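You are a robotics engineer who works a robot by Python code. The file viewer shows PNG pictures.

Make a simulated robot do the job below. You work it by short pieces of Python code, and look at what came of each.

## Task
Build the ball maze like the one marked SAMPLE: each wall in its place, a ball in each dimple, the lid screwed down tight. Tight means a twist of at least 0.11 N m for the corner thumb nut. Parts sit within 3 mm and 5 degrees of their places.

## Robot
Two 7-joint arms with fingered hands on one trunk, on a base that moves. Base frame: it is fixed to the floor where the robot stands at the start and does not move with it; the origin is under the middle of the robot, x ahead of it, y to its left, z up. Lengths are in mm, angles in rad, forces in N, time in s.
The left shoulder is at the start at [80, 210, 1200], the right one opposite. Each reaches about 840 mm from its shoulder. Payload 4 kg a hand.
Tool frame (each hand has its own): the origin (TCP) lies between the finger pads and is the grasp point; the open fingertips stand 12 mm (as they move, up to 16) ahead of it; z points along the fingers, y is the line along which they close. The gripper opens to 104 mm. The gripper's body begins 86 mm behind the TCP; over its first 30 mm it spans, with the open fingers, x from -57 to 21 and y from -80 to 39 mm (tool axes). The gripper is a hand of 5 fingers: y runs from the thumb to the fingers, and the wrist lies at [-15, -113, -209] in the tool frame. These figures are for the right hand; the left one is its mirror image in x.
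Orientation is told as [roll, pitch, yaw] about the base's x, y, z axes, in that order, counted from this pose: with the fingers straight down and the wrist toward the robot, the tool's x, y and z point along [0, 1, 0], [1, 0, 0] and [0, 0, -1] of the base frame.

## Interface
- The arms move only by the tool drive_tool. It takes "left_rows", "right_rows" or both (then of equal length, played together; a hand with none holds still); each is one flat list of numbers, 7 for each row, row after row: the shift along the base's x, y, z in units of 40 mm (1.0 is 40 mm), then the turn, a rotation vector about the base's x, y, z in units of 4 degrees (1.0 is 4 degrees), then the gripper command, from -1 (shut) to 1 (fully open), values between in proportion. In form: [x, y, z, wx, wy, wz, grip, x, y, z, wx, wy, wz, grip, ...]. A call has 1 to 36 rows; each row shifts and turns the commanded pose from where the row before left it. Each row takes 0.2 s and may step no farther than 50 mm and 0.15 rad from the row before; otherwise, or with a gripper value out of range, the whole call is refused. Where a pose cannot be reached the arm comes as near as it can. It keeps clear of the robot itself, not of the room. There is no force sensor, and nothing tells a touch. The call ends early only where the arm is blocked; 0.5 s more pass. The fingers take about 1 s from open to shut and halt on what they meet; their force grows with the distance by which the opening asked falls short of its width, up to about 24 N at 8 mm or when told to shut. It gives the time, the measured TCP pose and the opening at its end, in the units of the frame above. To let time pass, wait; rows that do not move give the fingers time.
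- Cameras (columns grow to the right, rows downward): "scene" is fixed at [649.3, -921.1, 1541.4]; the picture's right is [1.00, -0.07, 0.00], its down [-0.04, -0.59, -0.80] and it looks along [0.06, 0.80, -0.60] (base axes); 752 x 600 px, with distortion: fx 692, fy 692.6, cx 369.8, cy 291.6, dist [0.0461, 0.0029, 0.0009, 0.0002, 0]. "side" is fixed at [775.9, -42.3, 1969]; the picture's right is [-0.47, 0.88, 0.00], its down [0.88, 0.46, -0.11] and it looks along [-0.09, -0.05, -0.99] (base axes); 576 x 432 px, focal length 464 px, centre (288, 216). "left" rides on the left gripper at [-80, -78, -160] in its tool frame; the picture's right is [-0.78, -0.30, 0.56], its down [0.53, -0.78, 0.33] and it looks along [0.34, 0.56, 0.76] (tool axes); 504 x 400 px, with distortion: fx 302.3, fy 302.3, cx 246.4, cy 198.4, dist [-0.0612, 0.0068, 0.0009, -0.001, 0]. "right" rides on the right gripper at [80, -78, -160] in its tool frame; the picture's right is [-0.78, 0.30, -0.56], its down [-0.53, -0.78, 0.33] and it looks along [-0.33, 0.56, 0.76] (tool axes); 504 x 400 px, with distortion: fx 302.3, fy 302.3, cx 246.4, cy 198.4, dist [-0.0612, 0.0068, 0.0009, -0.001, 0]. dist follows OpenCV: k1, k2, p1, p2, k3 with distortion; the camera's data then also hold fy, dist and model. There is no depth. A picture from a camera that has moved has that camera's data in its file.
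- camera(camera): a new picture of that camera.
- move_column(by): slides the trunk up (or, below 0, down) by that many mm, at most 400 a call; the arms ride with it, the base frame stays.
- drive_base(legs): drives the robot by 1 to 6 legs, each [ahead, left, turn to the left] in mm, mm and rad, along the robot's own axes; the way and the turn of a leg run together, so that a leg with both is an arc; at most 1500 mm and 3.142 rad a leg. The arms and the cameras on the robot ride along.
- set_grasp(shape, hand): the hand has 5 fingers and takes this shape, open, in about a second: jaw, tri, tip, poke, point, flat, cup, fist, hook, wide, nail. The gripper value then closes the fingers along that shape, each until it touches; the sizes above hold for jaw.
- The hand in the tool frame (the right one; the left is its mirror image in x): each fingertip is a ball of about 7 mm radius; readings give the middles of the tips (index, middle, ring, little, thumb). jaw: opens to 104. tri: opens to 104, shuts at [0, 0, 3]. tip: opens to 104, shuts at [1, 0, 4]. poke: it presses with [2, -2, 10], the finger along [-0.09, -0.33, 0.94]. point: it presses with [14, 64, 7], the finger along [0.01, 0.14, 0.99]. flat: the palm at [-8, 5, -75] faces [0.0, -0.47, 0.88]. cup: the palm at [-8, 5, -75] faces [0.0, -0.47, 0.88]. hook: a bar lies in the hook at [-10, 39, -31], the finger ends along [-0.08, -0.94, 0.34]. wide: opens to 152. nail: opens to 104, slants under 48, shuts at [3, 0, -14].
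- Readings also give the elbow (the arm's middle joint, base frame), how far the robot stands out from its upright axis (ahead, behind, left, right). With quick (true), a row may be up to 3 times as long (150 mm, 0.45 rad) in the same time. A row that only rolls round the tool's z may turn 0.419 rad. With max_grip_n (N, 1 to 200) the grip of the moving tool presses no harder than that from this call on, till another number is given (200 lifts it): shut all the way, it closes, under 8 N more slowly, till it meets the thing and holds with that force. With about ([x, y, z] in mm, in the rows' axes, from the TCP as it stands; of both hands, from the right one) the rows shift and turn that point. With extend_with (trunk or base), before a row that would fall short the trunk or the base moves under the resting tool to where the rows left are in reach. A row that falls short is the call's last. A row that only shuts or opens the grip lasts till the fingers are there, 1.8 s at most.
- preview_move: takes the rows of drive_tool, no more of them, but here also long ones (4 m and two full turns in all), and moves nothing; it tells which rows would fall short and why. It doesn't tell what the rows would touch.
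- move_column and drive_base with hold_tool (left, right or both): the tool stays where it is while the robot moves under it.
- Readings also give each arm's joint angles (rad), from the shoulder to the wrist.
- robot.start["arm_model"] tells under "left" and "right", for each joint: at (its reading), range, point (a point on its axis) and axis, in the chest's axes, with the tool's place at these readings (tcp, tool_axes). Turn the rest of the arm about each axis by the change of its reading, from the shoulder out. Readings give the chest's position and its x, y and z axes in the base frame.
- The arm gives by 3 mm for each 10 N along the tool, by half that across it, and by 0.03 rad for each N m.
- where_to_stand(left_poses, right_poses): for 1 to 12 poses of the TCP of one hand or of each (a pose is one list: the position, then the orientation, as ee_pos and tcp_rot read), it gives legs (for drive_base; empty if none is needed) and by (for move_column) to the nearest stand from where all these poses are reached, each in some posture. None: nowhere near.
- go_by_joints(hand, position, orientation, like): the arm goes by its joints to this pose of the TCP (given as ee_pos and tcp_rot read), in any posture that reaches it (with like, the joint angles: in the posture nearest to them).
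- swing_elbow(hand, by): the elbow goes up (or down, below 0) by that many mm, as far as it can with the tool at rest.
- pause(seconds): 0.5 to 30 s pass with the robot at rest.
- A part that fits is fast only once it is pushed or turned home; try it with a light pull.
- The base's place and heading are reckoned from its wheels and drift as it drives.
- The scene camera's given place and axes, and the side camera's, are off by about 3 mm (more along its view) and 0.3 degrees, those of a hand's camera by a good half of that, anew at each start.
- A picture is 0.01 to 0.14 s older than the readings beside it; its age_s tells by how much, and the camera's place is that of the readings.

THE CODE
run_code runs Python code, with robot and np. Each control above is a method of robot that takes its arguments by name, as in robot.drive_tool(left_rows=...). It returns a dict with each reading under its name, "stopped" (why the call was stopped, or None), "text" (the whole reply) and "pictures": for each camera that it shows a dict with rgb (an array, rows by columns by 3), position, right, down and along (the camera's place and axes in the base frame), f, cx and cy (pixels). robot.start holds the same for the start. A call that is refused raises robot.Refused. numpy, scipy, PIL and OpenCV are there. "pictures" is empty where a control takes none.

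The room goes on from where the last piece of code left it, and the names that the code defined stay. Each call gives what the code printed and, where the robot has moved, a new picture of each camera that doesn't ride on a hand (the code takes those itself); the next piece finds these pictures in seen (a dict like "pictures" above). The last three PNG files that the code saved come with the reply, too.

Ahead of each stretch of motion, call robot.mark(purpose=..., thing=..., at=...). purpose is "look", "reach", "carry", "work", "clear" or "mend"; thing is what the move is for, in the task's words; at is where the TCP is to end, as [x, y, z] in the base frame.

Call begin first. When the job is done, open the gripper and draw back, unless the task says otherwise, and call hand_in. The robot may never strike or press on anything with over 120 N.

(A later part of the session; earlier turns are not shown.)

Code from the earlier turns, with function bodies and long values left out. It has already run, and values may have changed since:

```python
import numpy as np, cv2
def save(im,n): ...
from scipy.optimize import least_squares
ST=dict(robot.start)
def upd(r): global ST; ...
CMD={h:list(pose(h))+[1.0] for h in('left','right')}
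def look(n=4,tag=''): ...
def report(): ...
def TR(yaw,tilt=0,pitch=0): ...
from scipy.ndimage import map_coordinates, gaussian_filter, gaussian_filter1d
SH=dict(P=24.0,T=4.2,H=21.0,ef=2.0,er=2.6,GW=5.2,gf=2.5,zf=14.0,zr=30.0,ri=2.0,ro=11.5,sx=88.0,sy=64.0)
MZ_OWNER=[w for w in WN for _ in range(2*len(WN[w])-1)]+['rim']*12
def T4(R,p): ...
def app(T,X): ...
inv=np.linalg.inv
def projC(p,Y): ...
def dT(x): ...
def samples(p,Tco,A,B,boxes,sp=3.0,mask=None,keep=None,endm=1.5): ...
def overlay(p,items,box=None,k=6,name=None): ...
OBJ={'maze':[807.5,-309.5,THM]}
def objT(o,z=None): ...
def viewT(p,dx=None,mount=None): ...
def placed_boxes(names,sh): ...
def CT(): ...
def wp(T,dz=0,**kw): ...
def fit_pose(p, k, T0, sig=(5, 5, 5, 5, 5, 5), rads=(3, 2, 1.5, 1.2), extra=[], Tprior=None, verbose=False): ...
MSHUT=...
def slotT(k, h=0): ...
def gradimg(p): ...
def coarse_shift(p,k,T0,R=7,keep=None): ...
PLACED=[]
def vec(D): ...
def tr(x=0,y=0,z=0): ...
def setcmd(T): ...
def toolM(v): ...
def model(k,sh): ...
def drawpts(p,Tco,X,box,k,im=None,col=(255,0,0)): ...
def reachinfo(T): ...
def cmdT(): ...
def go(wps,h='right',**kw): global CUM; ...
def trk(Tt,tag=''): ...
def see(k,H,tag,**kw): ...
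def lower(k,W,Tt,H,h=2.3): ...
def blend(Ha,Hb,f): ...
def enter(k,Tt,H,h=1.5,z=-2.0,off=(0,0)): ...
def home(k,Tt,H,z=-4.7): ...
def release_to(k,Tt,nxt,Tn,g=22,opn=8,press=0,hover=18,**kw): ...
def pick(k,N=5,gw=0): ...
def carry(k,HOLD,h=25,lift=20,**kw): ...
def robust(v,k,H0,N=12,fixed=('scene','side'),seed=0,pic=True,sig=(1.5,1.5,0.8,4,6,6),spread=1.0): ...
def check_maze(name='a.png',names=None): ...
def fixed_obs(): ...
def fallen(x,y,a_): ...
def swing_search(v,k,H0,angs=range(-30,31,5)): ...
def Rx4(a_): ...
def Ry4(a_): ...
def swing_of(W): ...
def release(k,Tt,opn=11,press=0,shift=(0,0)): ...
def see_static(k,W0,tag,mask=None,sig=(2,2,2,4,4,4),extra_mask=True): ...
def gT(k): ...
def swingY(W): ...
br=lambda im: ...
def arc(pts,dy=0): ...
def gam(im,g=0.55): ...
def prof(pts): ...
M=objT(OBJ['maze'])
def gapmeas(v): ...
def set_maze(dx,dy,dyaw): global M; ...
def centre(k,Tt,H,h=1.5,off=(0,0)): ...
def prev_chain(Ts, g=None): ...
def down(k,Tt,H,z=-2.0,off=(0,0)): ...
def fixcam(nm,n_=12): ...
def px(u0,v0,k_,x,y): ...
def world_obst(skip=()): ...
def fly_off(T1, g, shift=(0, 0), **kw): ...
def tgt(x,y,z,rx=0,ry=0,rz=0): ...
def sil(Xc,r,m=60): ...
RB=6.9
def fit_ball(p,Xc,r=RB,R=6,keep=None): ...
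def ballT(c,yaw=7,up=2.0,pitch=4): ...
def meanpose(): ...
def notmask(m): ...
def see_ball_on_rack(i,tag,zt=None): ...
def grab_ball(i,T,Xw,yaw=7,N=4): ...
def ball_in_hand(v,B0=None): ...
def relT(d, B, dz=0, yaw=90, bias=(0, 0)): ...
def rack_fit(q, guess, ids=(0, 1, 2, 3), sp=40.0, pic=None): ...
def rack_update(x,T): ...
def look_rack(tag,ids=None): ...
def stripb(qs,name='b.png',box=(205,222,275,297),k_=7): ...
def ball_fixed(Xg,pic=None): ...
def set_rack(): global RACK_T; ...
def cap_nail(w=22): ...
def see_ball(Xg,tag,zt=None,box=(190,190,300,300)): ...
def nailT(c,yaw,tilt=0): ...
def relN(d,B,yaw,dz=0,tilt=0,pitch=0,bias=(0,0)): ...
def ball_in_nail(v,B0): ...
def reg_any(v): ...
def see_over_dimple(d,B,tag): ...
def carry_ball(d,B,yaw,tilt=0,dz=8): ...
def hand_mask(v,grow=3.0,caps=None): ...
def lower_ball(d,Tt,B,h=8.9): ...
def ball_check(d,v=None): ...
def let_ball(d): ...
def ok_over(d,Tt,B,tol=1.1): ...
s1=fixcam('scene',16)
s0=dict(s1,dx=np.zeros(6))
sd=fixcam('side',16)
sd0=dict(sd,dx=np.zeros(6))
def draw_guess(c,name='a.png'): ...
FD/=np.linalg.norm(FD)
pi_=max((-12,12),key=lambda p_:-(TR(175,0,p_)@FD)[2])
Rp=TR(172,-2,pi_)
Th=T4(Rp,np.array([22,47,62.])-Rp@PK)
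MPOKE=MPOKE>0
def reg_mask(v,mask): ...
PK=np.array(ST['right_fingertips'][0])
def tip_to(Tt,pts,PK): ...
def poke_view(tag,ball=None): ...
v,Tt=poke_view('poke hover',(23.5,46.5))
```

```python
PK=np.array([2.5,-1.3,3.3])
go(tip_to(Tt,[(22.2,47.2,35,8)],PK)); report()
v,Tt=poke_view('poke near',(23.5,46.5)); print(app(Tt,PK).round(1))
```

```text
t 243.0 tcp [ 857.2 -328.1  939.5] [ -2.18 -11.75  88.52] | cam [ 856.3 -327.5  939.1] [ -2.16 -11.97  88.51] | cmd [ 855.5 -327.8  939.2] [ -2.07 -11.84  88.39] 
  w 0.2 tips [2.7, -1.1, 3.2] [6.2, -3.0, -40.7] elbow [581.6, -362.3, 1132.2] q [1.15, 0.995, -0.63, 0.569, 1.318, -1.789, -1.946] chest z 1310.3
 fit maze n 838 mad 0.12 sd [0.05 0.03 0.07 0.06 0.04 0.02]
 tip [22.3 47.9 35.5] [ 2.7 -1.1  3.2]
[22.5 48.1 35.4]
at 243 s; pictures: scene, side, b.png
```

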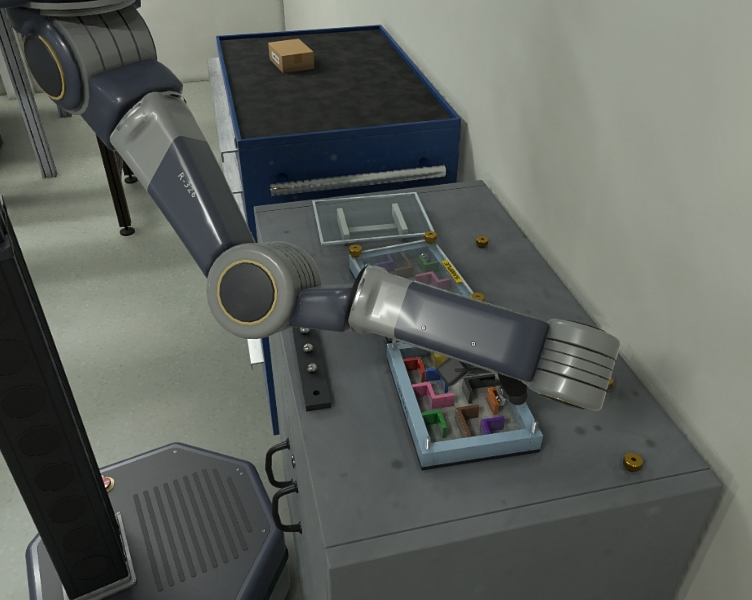

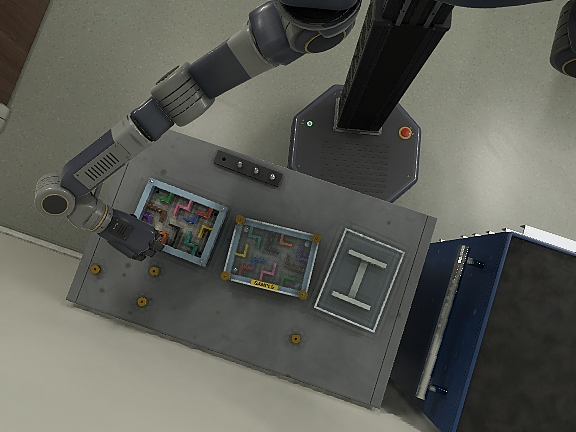

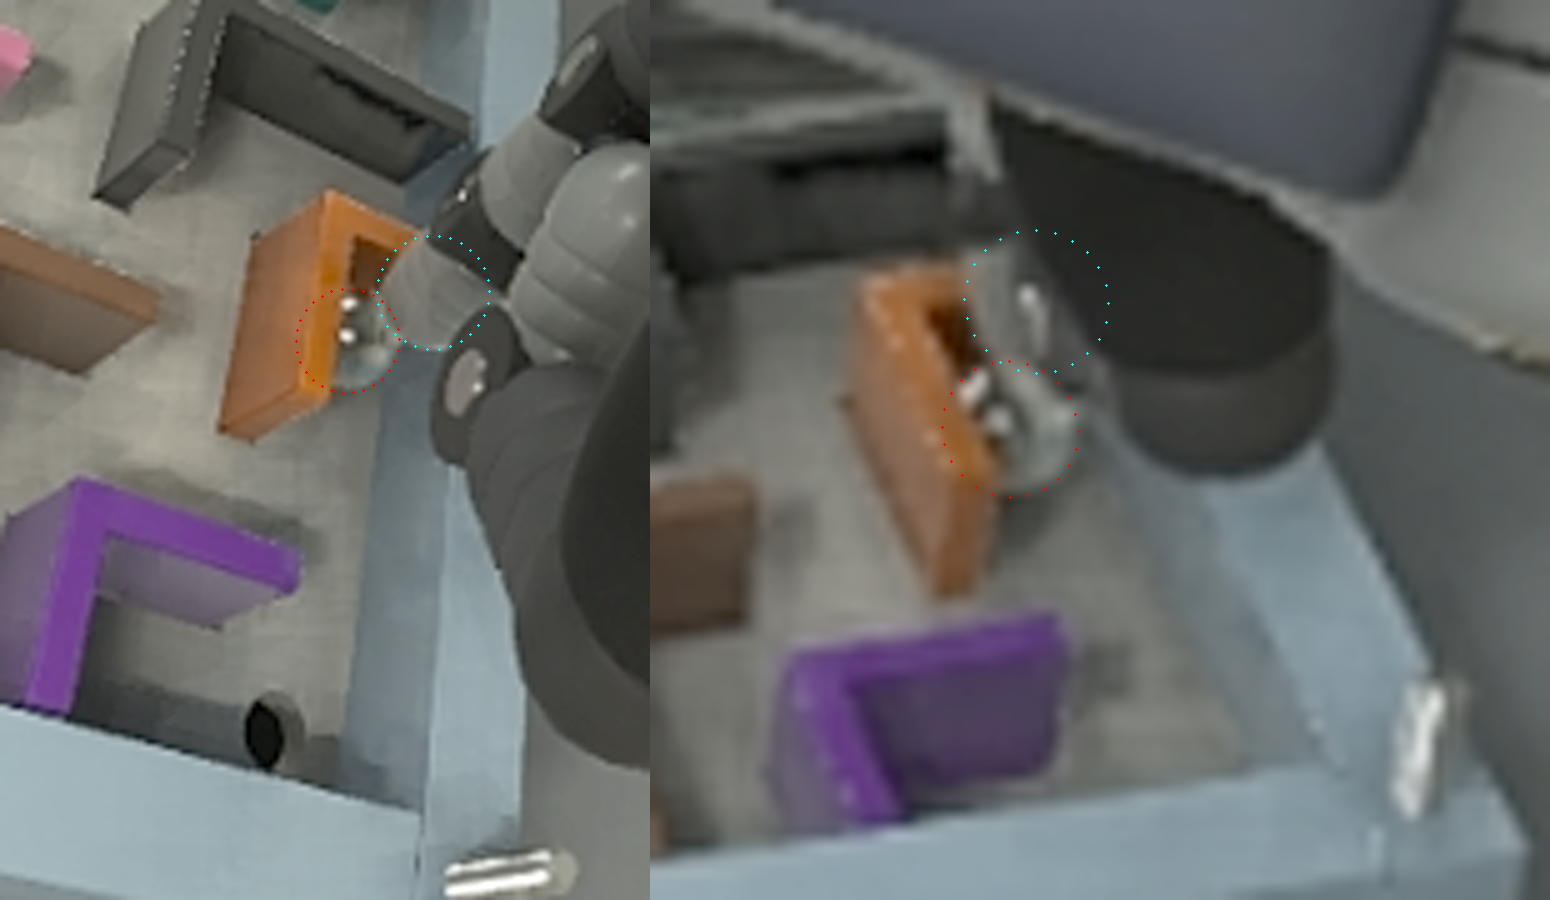

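```python
robot.mark(purpose='mend',thing='ball',at=[float(z) for z in app(M,[38,47.4,31])])
go(tip_to(Tt,[(22.2,47.0,31.2,3),(38,47.3,31.0,8)],PK)); report()
v,Tt=poke_view('stroke1',(33,47)); print(app(Tt,PK).round(1))
```

```text
t 244.3 tcp [ 857.  -343.   935.7] [ -2.18 -11.86  88.52] | cam [ 857.2 -344.   936.3] [ -2.25 -11.94  88.48] | cmd [ 857.4 -343.5  935.2] [ -1.98 -11.76  88.43] 
  w 0.2 tips [3.4, 0.2, 3.6] [6.2, -3.0, -40.7] elbow [588.6, -365.1, 1148.5] q [1.14, 1.038, -0.625, 0.466, 1.314, -1.787, -2.014] chest z 1310.3
 fit maze n 789 mad 0.1 sd [0.08 0.03 0.1  0.06 0.05 0.02]
 tip [35.4 46.3 31.8] [3.4 0.2 3.6]
[37.  47.  31.8]
at 245 s; pictures: scene, side, b.png
```

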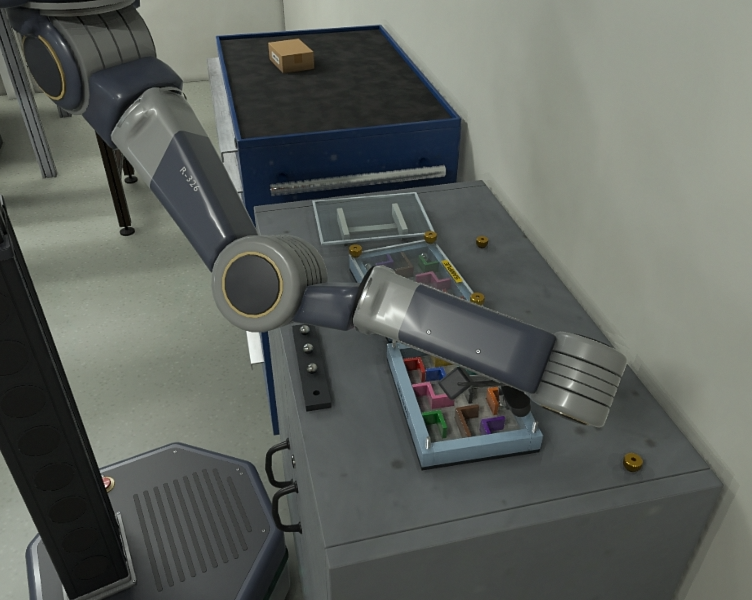

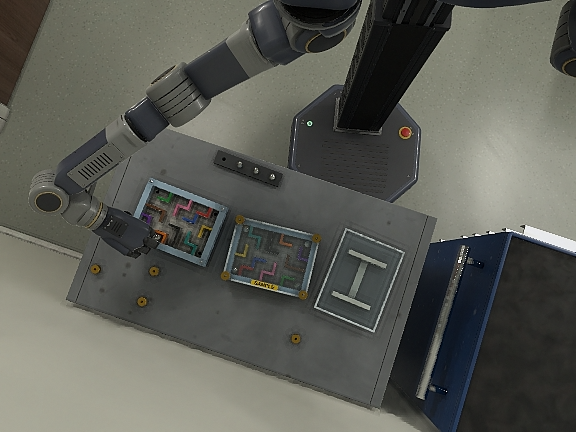

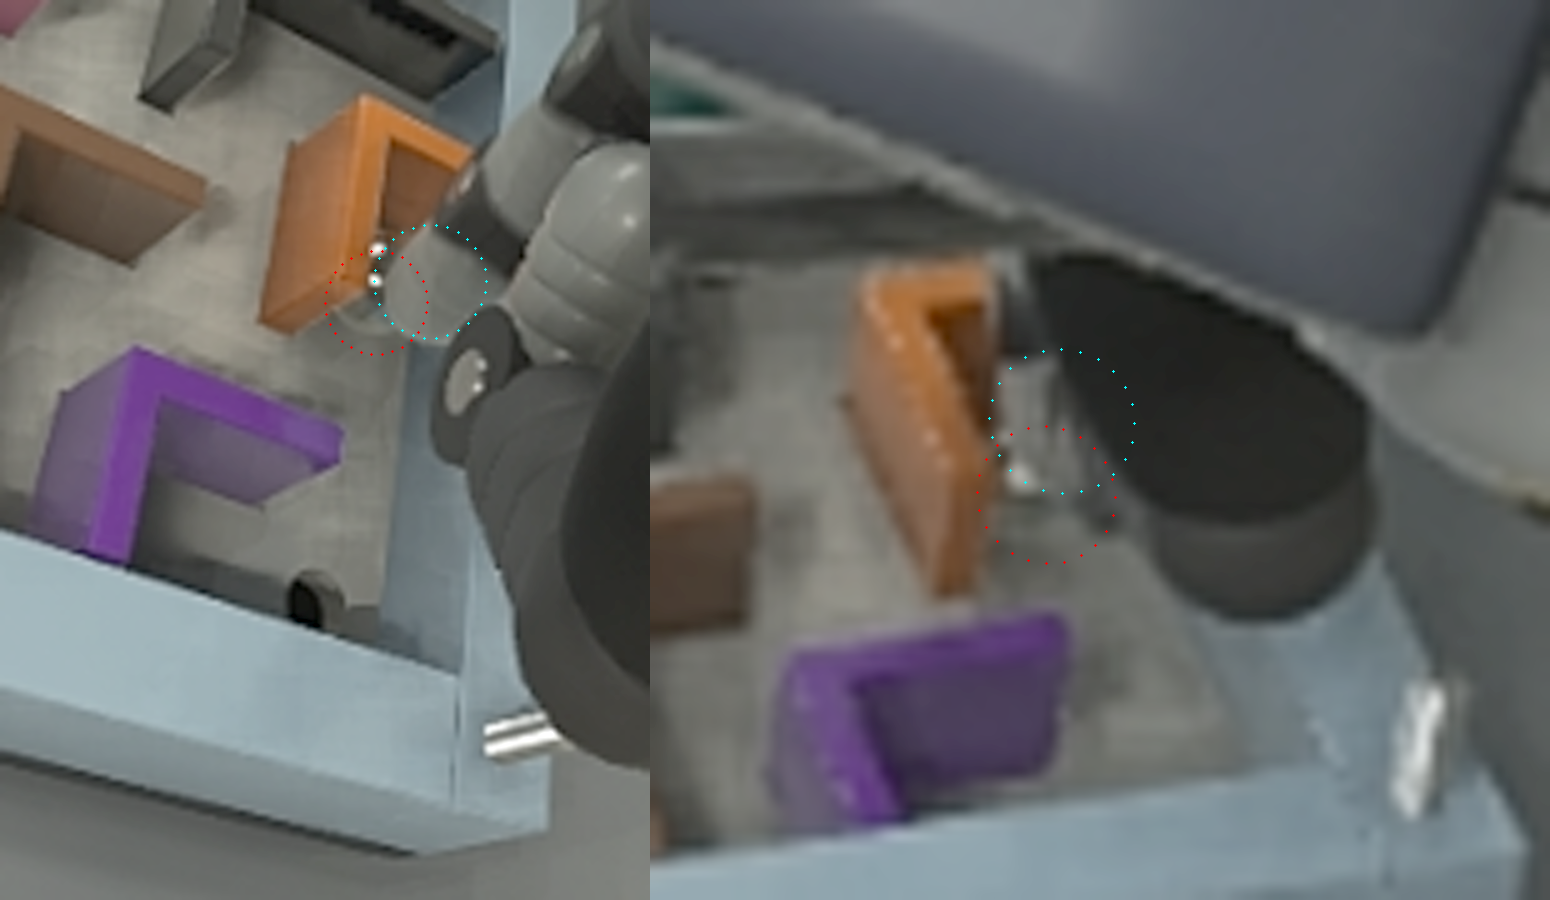

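```python
def R_poke(yaw,fd):
    r_=least_squares(lambda x:(TR(yaw,x[0],x[1])@FD)[:2]-fd,[0,-8]); return TR(yaw,*r_.x),r_.x
Rp,xx=R_poke(158,(0.15,0.02)); print(xx)
def pokeT(c,R=None): R=Rp if R is None else R; return T4(R,np.array(c,float)-R@PK)
print([reachinfo(M@pokeT(c)) for c in((22,47,36),(59,47,22))],reachinfo(M@Tt))
setcmd(M@Tt); c=app(Tt,PK)
prev_chain([M@pokeT((22.4,47,37)),M@pokeT((59,47,22))])
go([wp(M@tr(0,0,5.5)@Tt),wp(M@pokeT((22.6,47.2,37)),rstep=7)]); report()
v,Tt=poke_view('behind',(30,46)); print(app(Tt,PK).round(1))
```

```text
[  0.9284213  -11.73638395]
[546, 575] 577
2 every row is in reach
right fingertips at the last pose, as now bent (base frame): [[859.0, -365.0, 922.0], [866.0, -382.0, 970.0], [880.0, -391.0, 976.0], [891.0, -396.0, 982.0], [852.0, -376.0, 964.0]]
t 246.4 tcp [ 856.  -329.9  939.5] [  1.03 -11.92  74.48] | cam [ 856.6 -329.6  939. ] [  1.01 -12.03  74.63] | cmd [ 855.8 -328.8  941.1] [  0.93 -11.74  74.38] 
  w 0.2 tips [2.5, 0.0, 3.3] [6.2, -3.0, -40.7] elbow [559.5, -358.6, 1109.7] q [1.218, 0.901, -0.586, 0.738, 1.292, -1.71, -1.7] chest z 1310.3
 fit maze n 775 mad 0.11 sd [0.04 0.03 0.08 0.06 0.05 0.02]
 tip [21.5 48.3 36.4] [2.5 0.  3.3]
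[22.7 47.8 36.1]
at 246 s; pictures: scene, side, b.png
```

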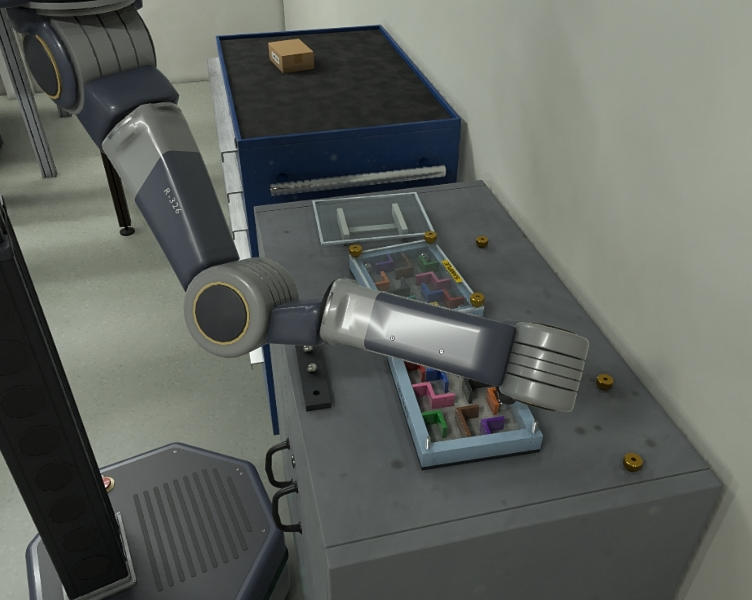

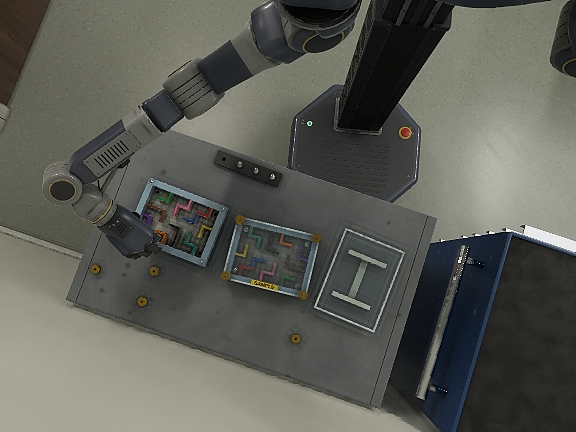

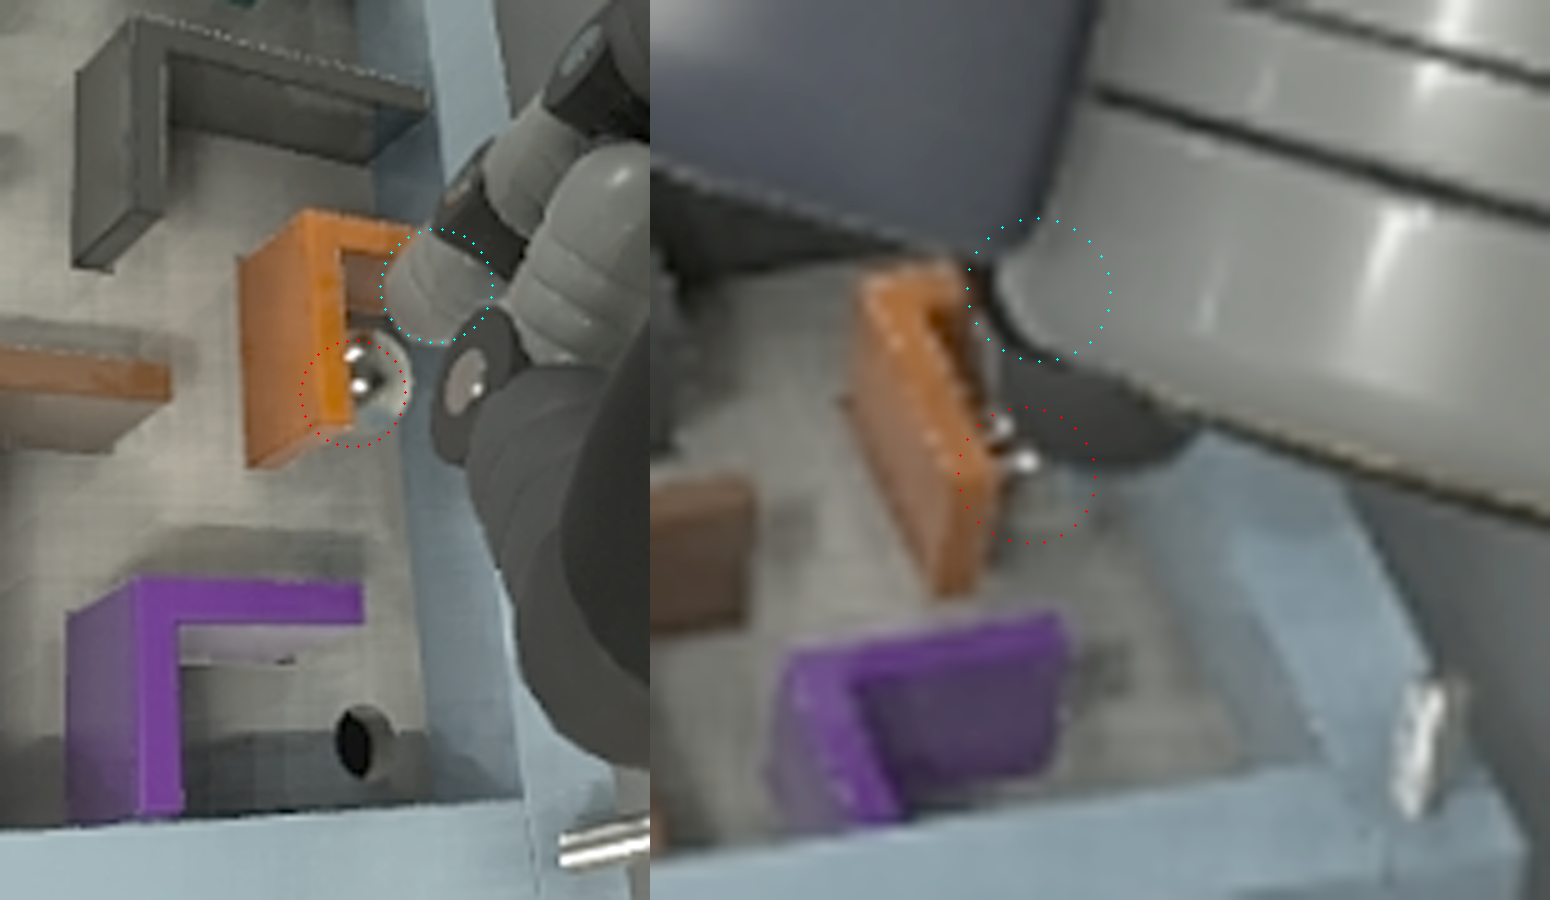

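```python
PK=np.array([2.5,-0.5,3.3])
robot.mark(purpose='mend',thing='ball',at=[float(z) for z in app(M,[36,47,29])])
go(tip_to(Tt,[(22.6,46.8,29.6,4),(37,47.0,28.8,7.5)],PK)); report()
v,Tt=poke_view('stroke2',(40,47.5)); print(app(Tt,PK).round(1))
```

```text
t 247.4 tcp [ 857.1 -345.1  933.9] [  0.92 -12.2   74.71] | cam [ 856.6 -343.4  934.3] [  0.85 -12.24  74.67] | cmd [ 857.  -343.9  932.7] [  0.93 -11.96  74.5 ] 
  w 0.2 tips [1.4, 1.8, 2.9] [6.2, -3.0, -40.7] elbow [565.5, -364.8, 1118.4] q [1.213, 0.935, -0.578, 0.646, 1.292, -1.709, -1.766] chest z 1310.4
 fit maze n 675 mad 0.15 sd [0.08 0.04 0.16 0.07 0.1  0.02]
 tip [31.3 49.3 32.5] [1.4 1.8 2.9]
[32.9 47.4 31.7]
at 247 s; pictures: scene, side, b.png
```

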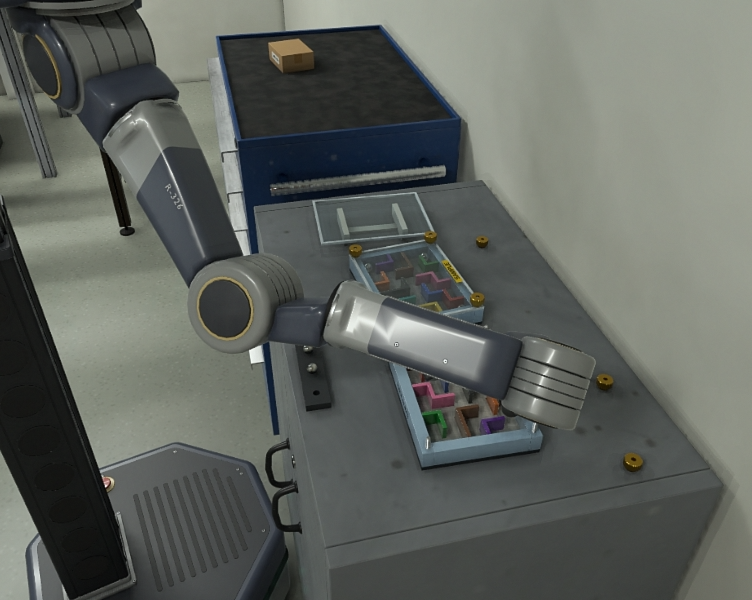

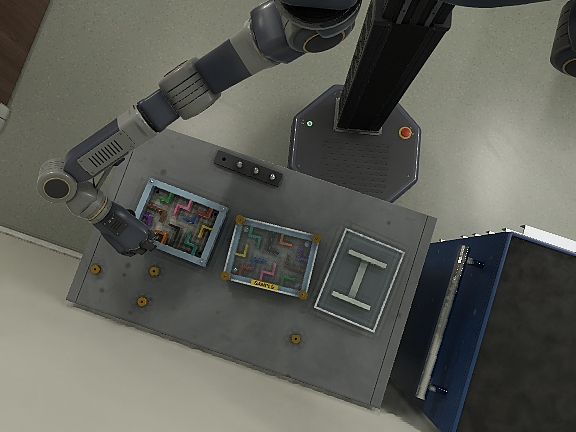

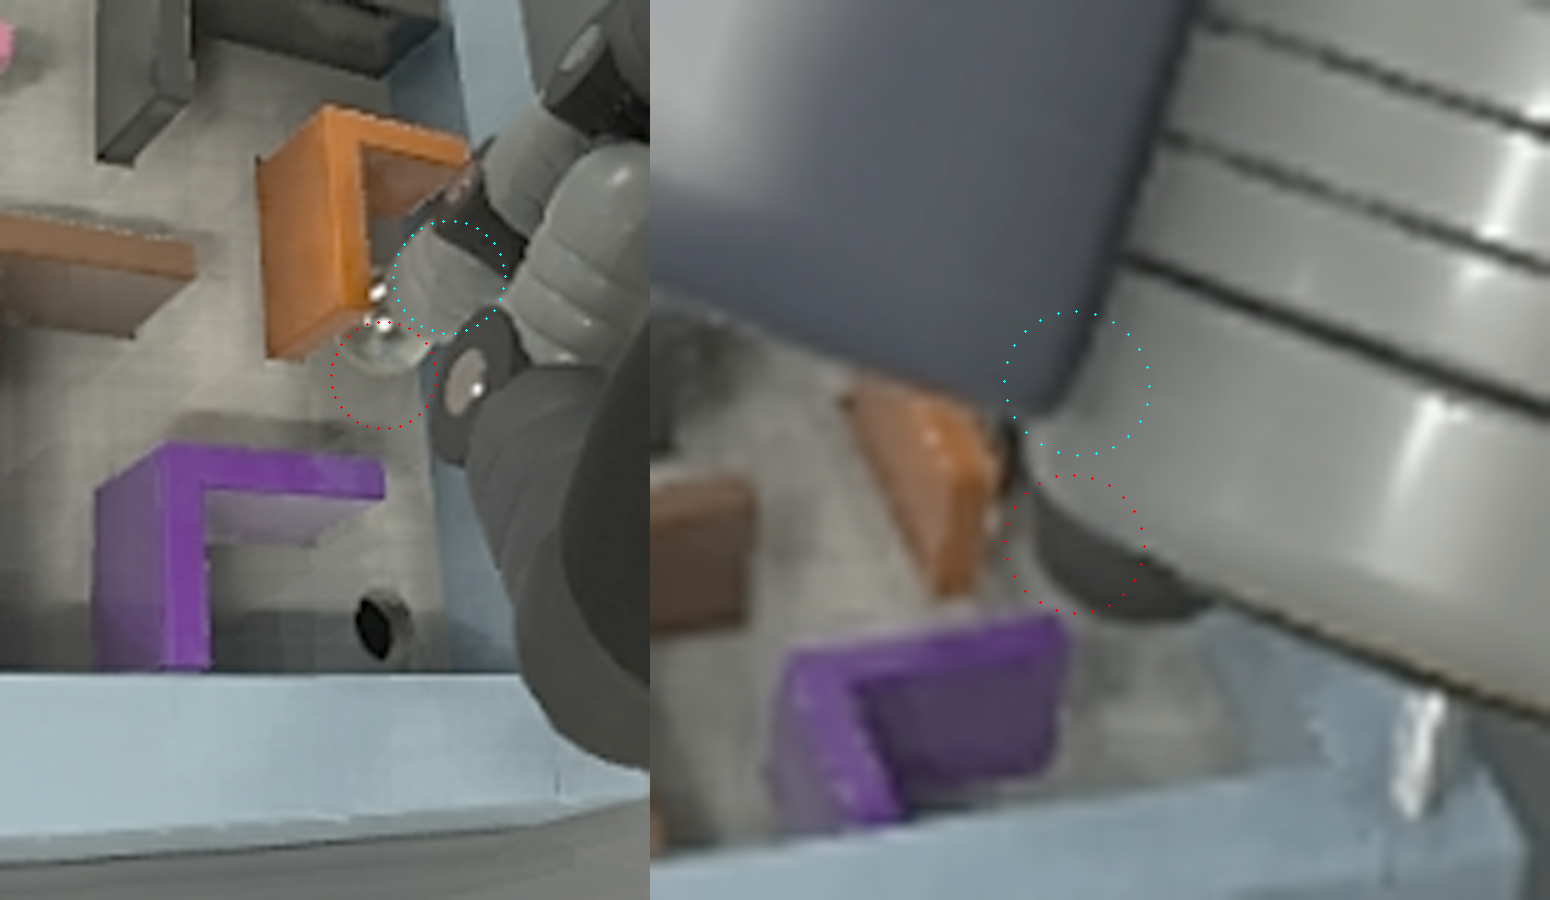

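```python
def reg_mask(v,mask,verbose=True):
    v['placed']=list(PLACED); v['dx']=np.zeros(6); v['mask']=mask; T0=inv(viewT(v))@objT(OBJ['maze']); res=[]
    for Ts in [coarse_shift(v,'maze',T0),T0]+[T0@tr(*d_) for d_ in((2,0,0),(-2,0,0),(0,2,0),(0,-2,0))]:
        T=fit_pose(v,'maze',Ts,sig=(4,4,2,.25,.25,1),Tprior=T0); res.append((score_maze(v,T),T))
    res.sort(key=lambda z:-z[0]); v['Tm']=res[0][1]
    if verbose: print(' reg',[round(z[0],2) for z in res],vec(inv(T0)@v['Tm']).round(2))
    return toolM(v)
def score_maze(p,T):
    A,B,bx=model('maze',SH); pl=p.get('placed',[]); keep=[o not in pl for o in MZ_OWNER]; bx=bx+placed_boxes(pl,SH)
    I,t,u,nr=samples(p,T,A,B,bx,2.5,p.get('mask'),keep); gx,gy=gradimg(p)
    g=np.stack([map_coordinates(gx[...,i],[u[:,1],u[:,0]],order=1)*nr[:,0]+map_coordinates(gy[...,i],[u[:,1],u[:,0]],order=1)*nr[:,1] for i in range(3)],1)
    return np.sqrt(np.linalg.norm(g,axis=1)).mean()
Tt=reg_mask(v,MPOKE|MSHUT); print(app(Tt,PK).round(1))
im=overlay(v,[(v['Tm'],model('maze',SH))]+[(v['Tm']@slotT(k_,-4.2),model(k_+'^',SH)) for k_ in PLACED],(0,100,300,400),3.4)
im=drawpts(v,np.eye(4),sil(app(v['Tm'],[34.5,47.5,SH['zf']+RB]),RB,30),(0,100,300,400),3.4,im)
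save(gam(im,.7),'b.png'); check_maze()
```

```text
reg [np.float64(6.4), np.float64(6.4), np.float64(6.4), np.float64(5.52), np.float64(5.41), np.float64(5.31)] [ 1.5  -0.76 -0.51  0.06  0.19  0.06]
[34.9 47.5 31. ]
at 247 s; pictures: b.png, a.png
```

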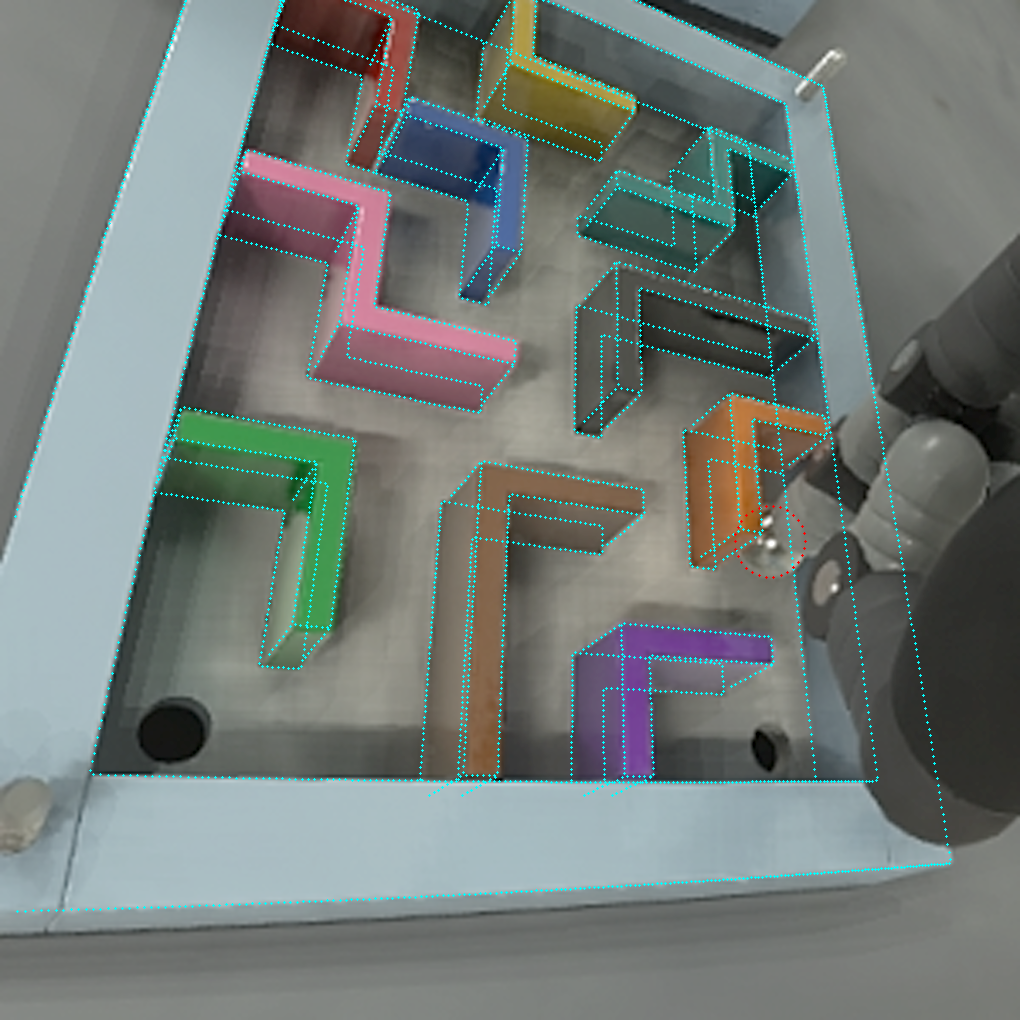

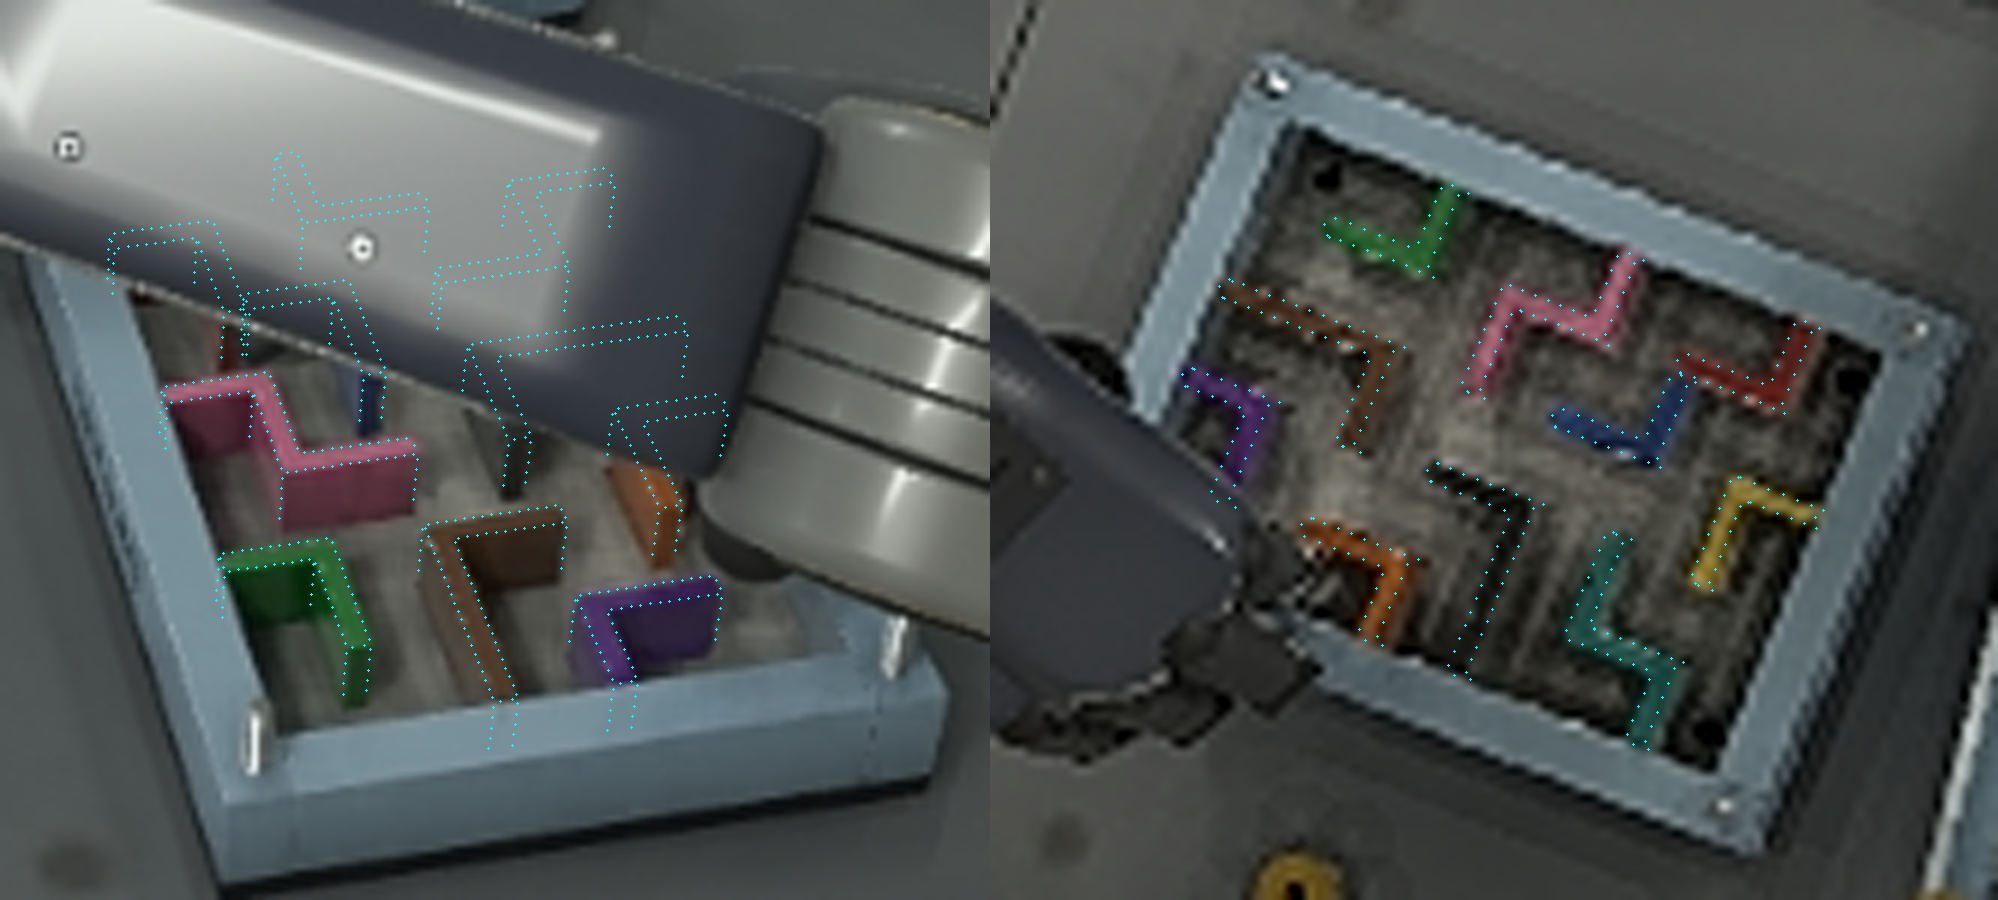

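```python
Tc0=inv(M)@cmdT()
go([wp(M@tr(11,-0.3,1.4)@Tc0,step=6),wp(M@tr(14,-0.3,8)@Tc0),wp(M@tr(-13.5,0,7.5)@Tc0)]); report()
v,Tt=poke_view('behind2',(40,47.5)); print(app(Tt,PK).round(1))
```

```text
t 248.7 tcp [ 854.9 -331.3  939.7] [  0.86 -12.03  74.71] | cam [ 855.7 -331.4  940.3] [  0.78 -11.9   74.66] | cmd [ 855.5 -330.5  940.2] [  0.93 -11.96  74.5 ] 
  w 0.2 tips [1.5, 0.1, 3.5] [6.2, -3.0, -40.7] elbow [556.4, -361.0, 1109.4] q [1.232, 0.906, -0.614, 0.74, 1.312, -1.705, -1.7] chest z 1309.4
 reg [np.float64(6.61), np.float64(6.61), np.float64(6.61), np.float64(6.61), np.float64(6.61), np.float64(6.61)] [ 1.17  0.11 -0.2  -0.01  0.06  0.05]
 tip [23.1 48.1 36.5] [1.5 0.1 3.5]
[23.3 47.  36.6]
at 249 s; pictures: scene, side, b.png
```

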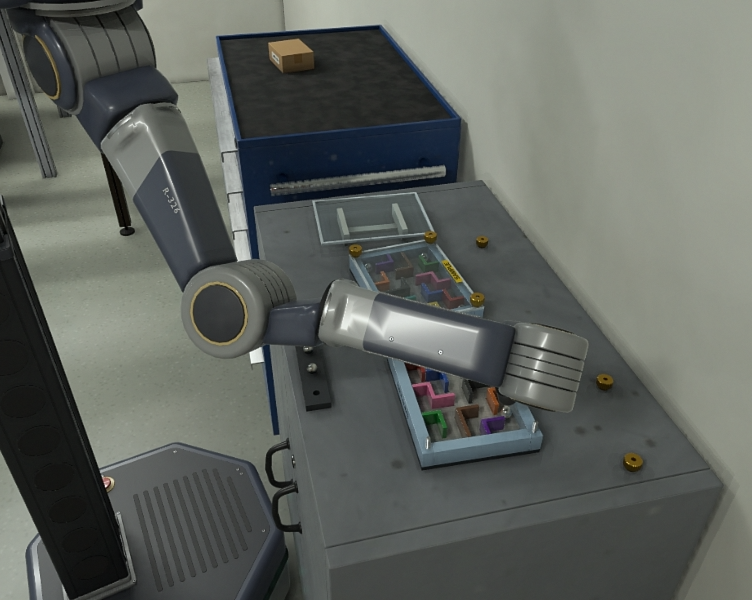

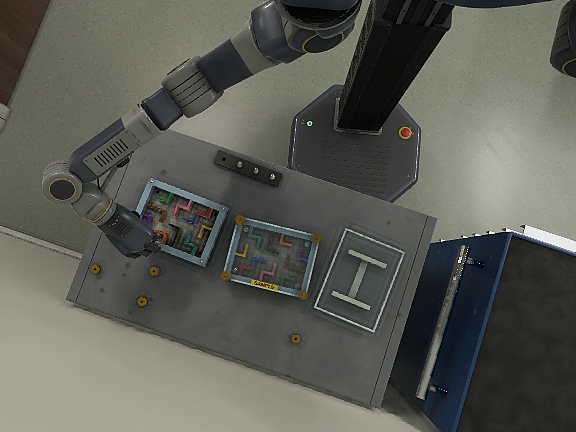

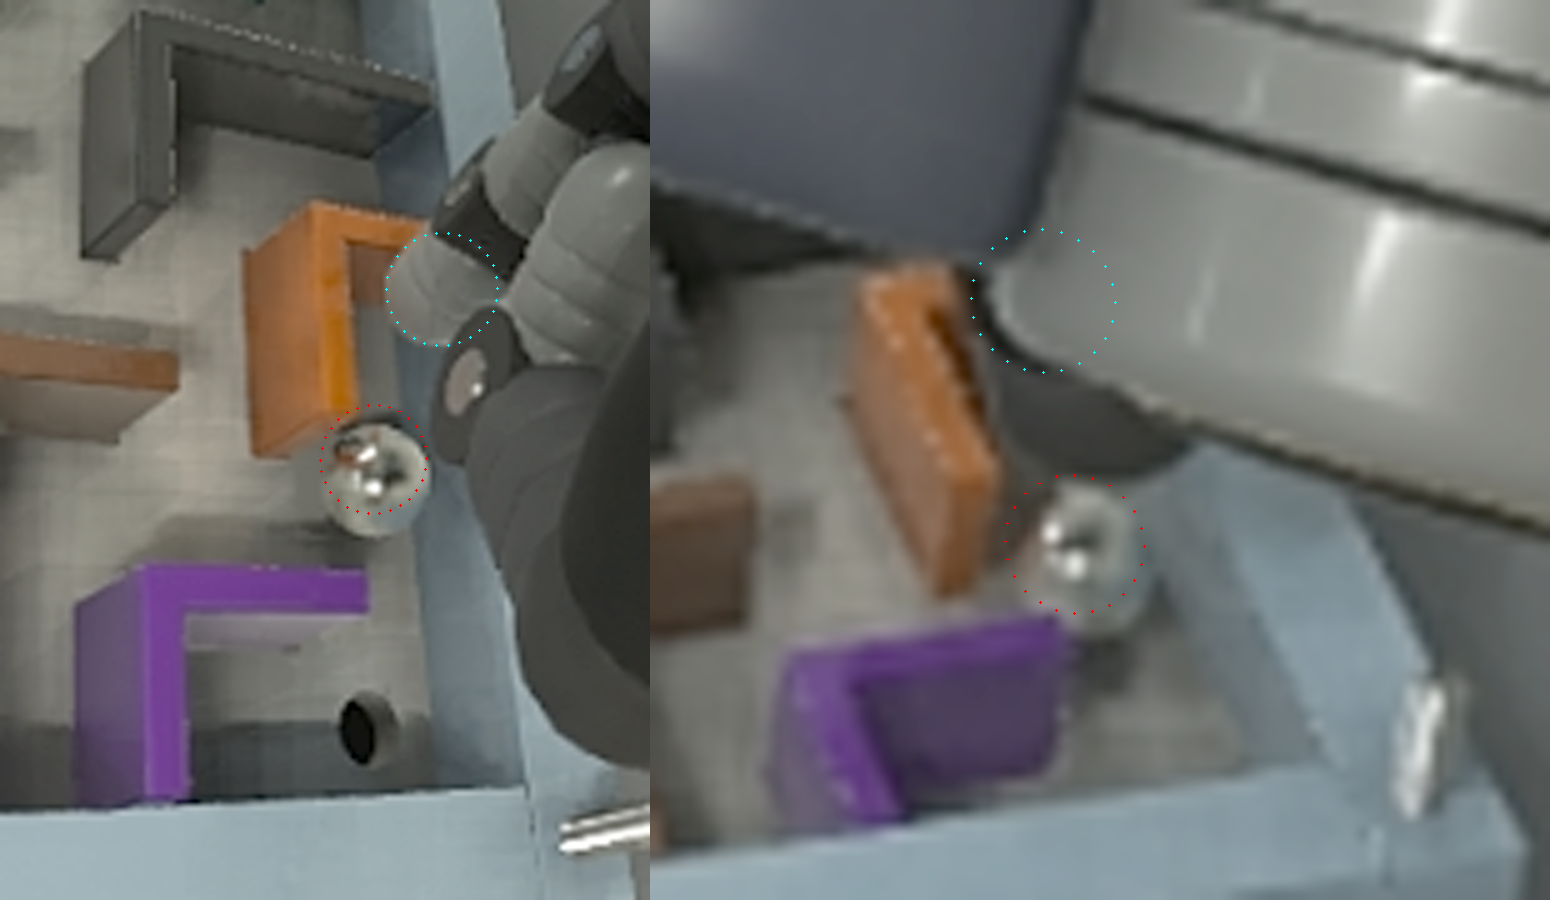

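```python
PK=np.array([2.2,-0.4,3.3])
robot.mark(purpose='mend',thing='ball',at=[float(z) for z in app(M,[58,47.5,21])])
go(tip_to(Tt,[(26,47.2,21.0,8)],PK)); report()
v,Tt=poke_view('down behind',(42.8,47.8)); print(app(Tt,PK).round(1))
go(tip_to(Tt,[(34,46.7,21.0,4.5),(46,47.0,21,5)],PK)); report()
v,Tt=poke_view('pushed',(60,49.5)); print(app(Tt,PK).round(1))
```

```text
t 249.7 tcp [ 855.8 -332.6  923.6] [  0.97 -12.09  74.71] | cam [ 854.8 -333.1  924.3] [  0.9  -12.15  74.71] | cmd [ 855.6 -332.9  924.9] [  0.75 -11.85  74.62] 
  w 0.2 tips [1.5, 0.1, 3.5] [6.2, -3.0, -40.7] elbow [558.0, -360.2, 1110.9] q [1.222, 0.902, -0.611, 0.684, 1.306, -1.684, -1.751] chest z 1308.0
 reg [np.float64(6.41), np.float64(6.41), np.float64(6.41), np.float64(6.41), np.float64(5.76), np.float64(5.29)] [-0.33 -0.94  0.68  0.06  0.15  0.12]
 tip [26.2 48.1 19.6] [1.5 0.1 3.5]
[26.5 47.2 19.7]
t 250.9 tcp [ 856.3 -353.2  925.7] [  0.97 -12.09  74.71] | cam [ 856.2 -353.1  925.6] [  1.01 -12.12  74.61] | cmd [ 857.7 -352.8  924.9] [  0.91 -11.99  74.59] 
  w 0.2 tips [1.5, 0.1, 3.5] [6.2, -3.0, -40.7] elbow [566.2, -365.8, 1122.8] q [1.215, 0.958, -0.6, 0.583, 1.309, -1.698, -1.808] chest z 1308.0
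 reg [np.float64(6.26), np.float64(6.26), np.float64(6.26), np.float64(6.26), np.float64(5.74), np.float64(5.55)] [ 0.59 -0.42 -0.62  0.    0.15  0.01]
 tip [45.3 46.8 22.4] [1.5 0.1 3.5]
[45.5 46.  22.5]
at 251 s; pictures: scene, side, b.png
```

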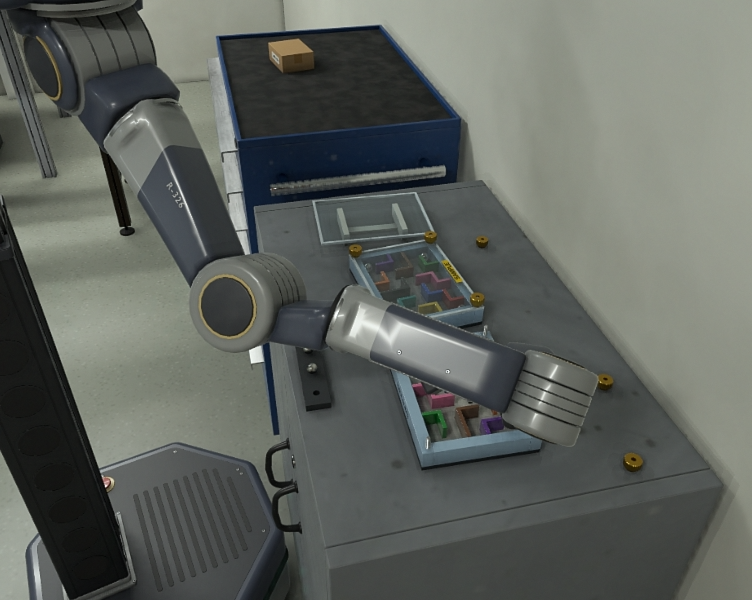

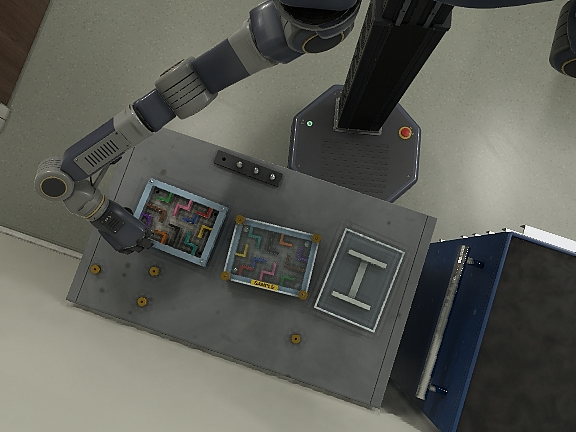

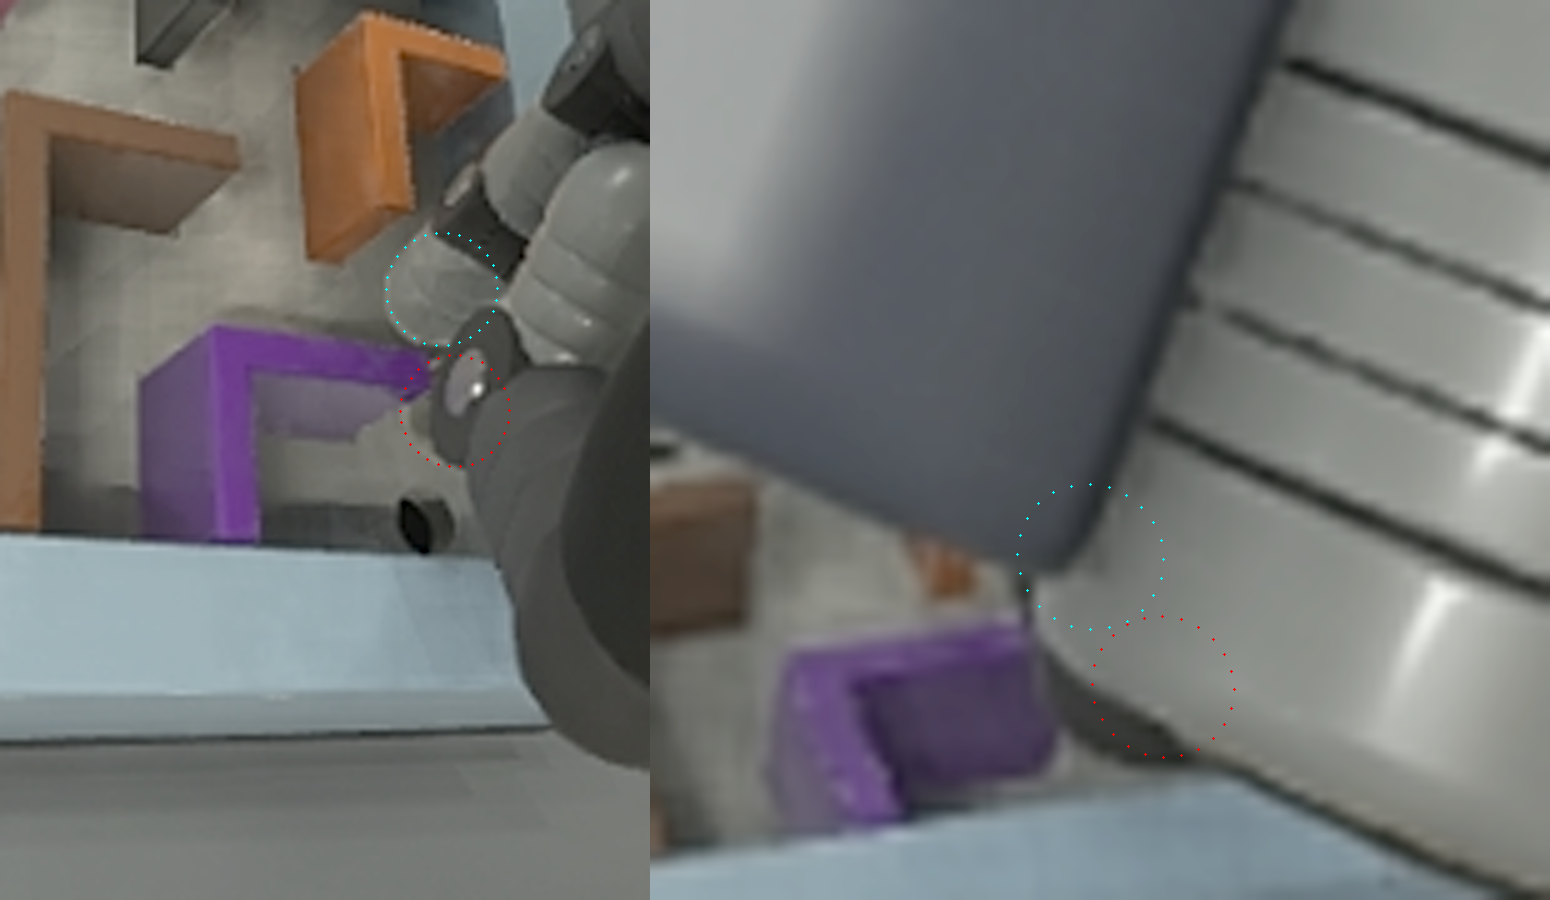

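```python
go(tip_to(Tt,[(57.3,47.2,21.8,4)],PK)); report()
v,Tt=poke_view('pushed2',(72,48)); print(app(Tt,PK).round(1))
```

```text
t 252.0 tcp [ 859.2 -364.4  925.6] [  0.97 -12.09  74.71] | cam [ 859.3 -364.   924.2] [  1.05 -12.03  74.77] | cmd [ 859.1 -364.   925.7] [  0.94 -11.96  74.61] 
  w 0.2 tips [1.5, 0.1, 3.5] [6.2, -3.0, -40.7] elbow [576.6, -371.2, 1131.9] q [1.199, 1.002, -0.593, 0.49, 1.311, -1.695, -1.859] chest z 1308.0
 reg [np.float64(6.51), np.float64(6.51), np.float64(6.51), np.float64(6.51), np.float64(6.51), np.float64(6.51)] [-0.18 -0.11 -0.86 -0.07  0.05  0.2 ]
 tip [57.3 48.1 21.1] [1.5 0.1 3.5]
[57.6 47.3 21.2]
at 252 s; pictures: scene, side, b.png
```

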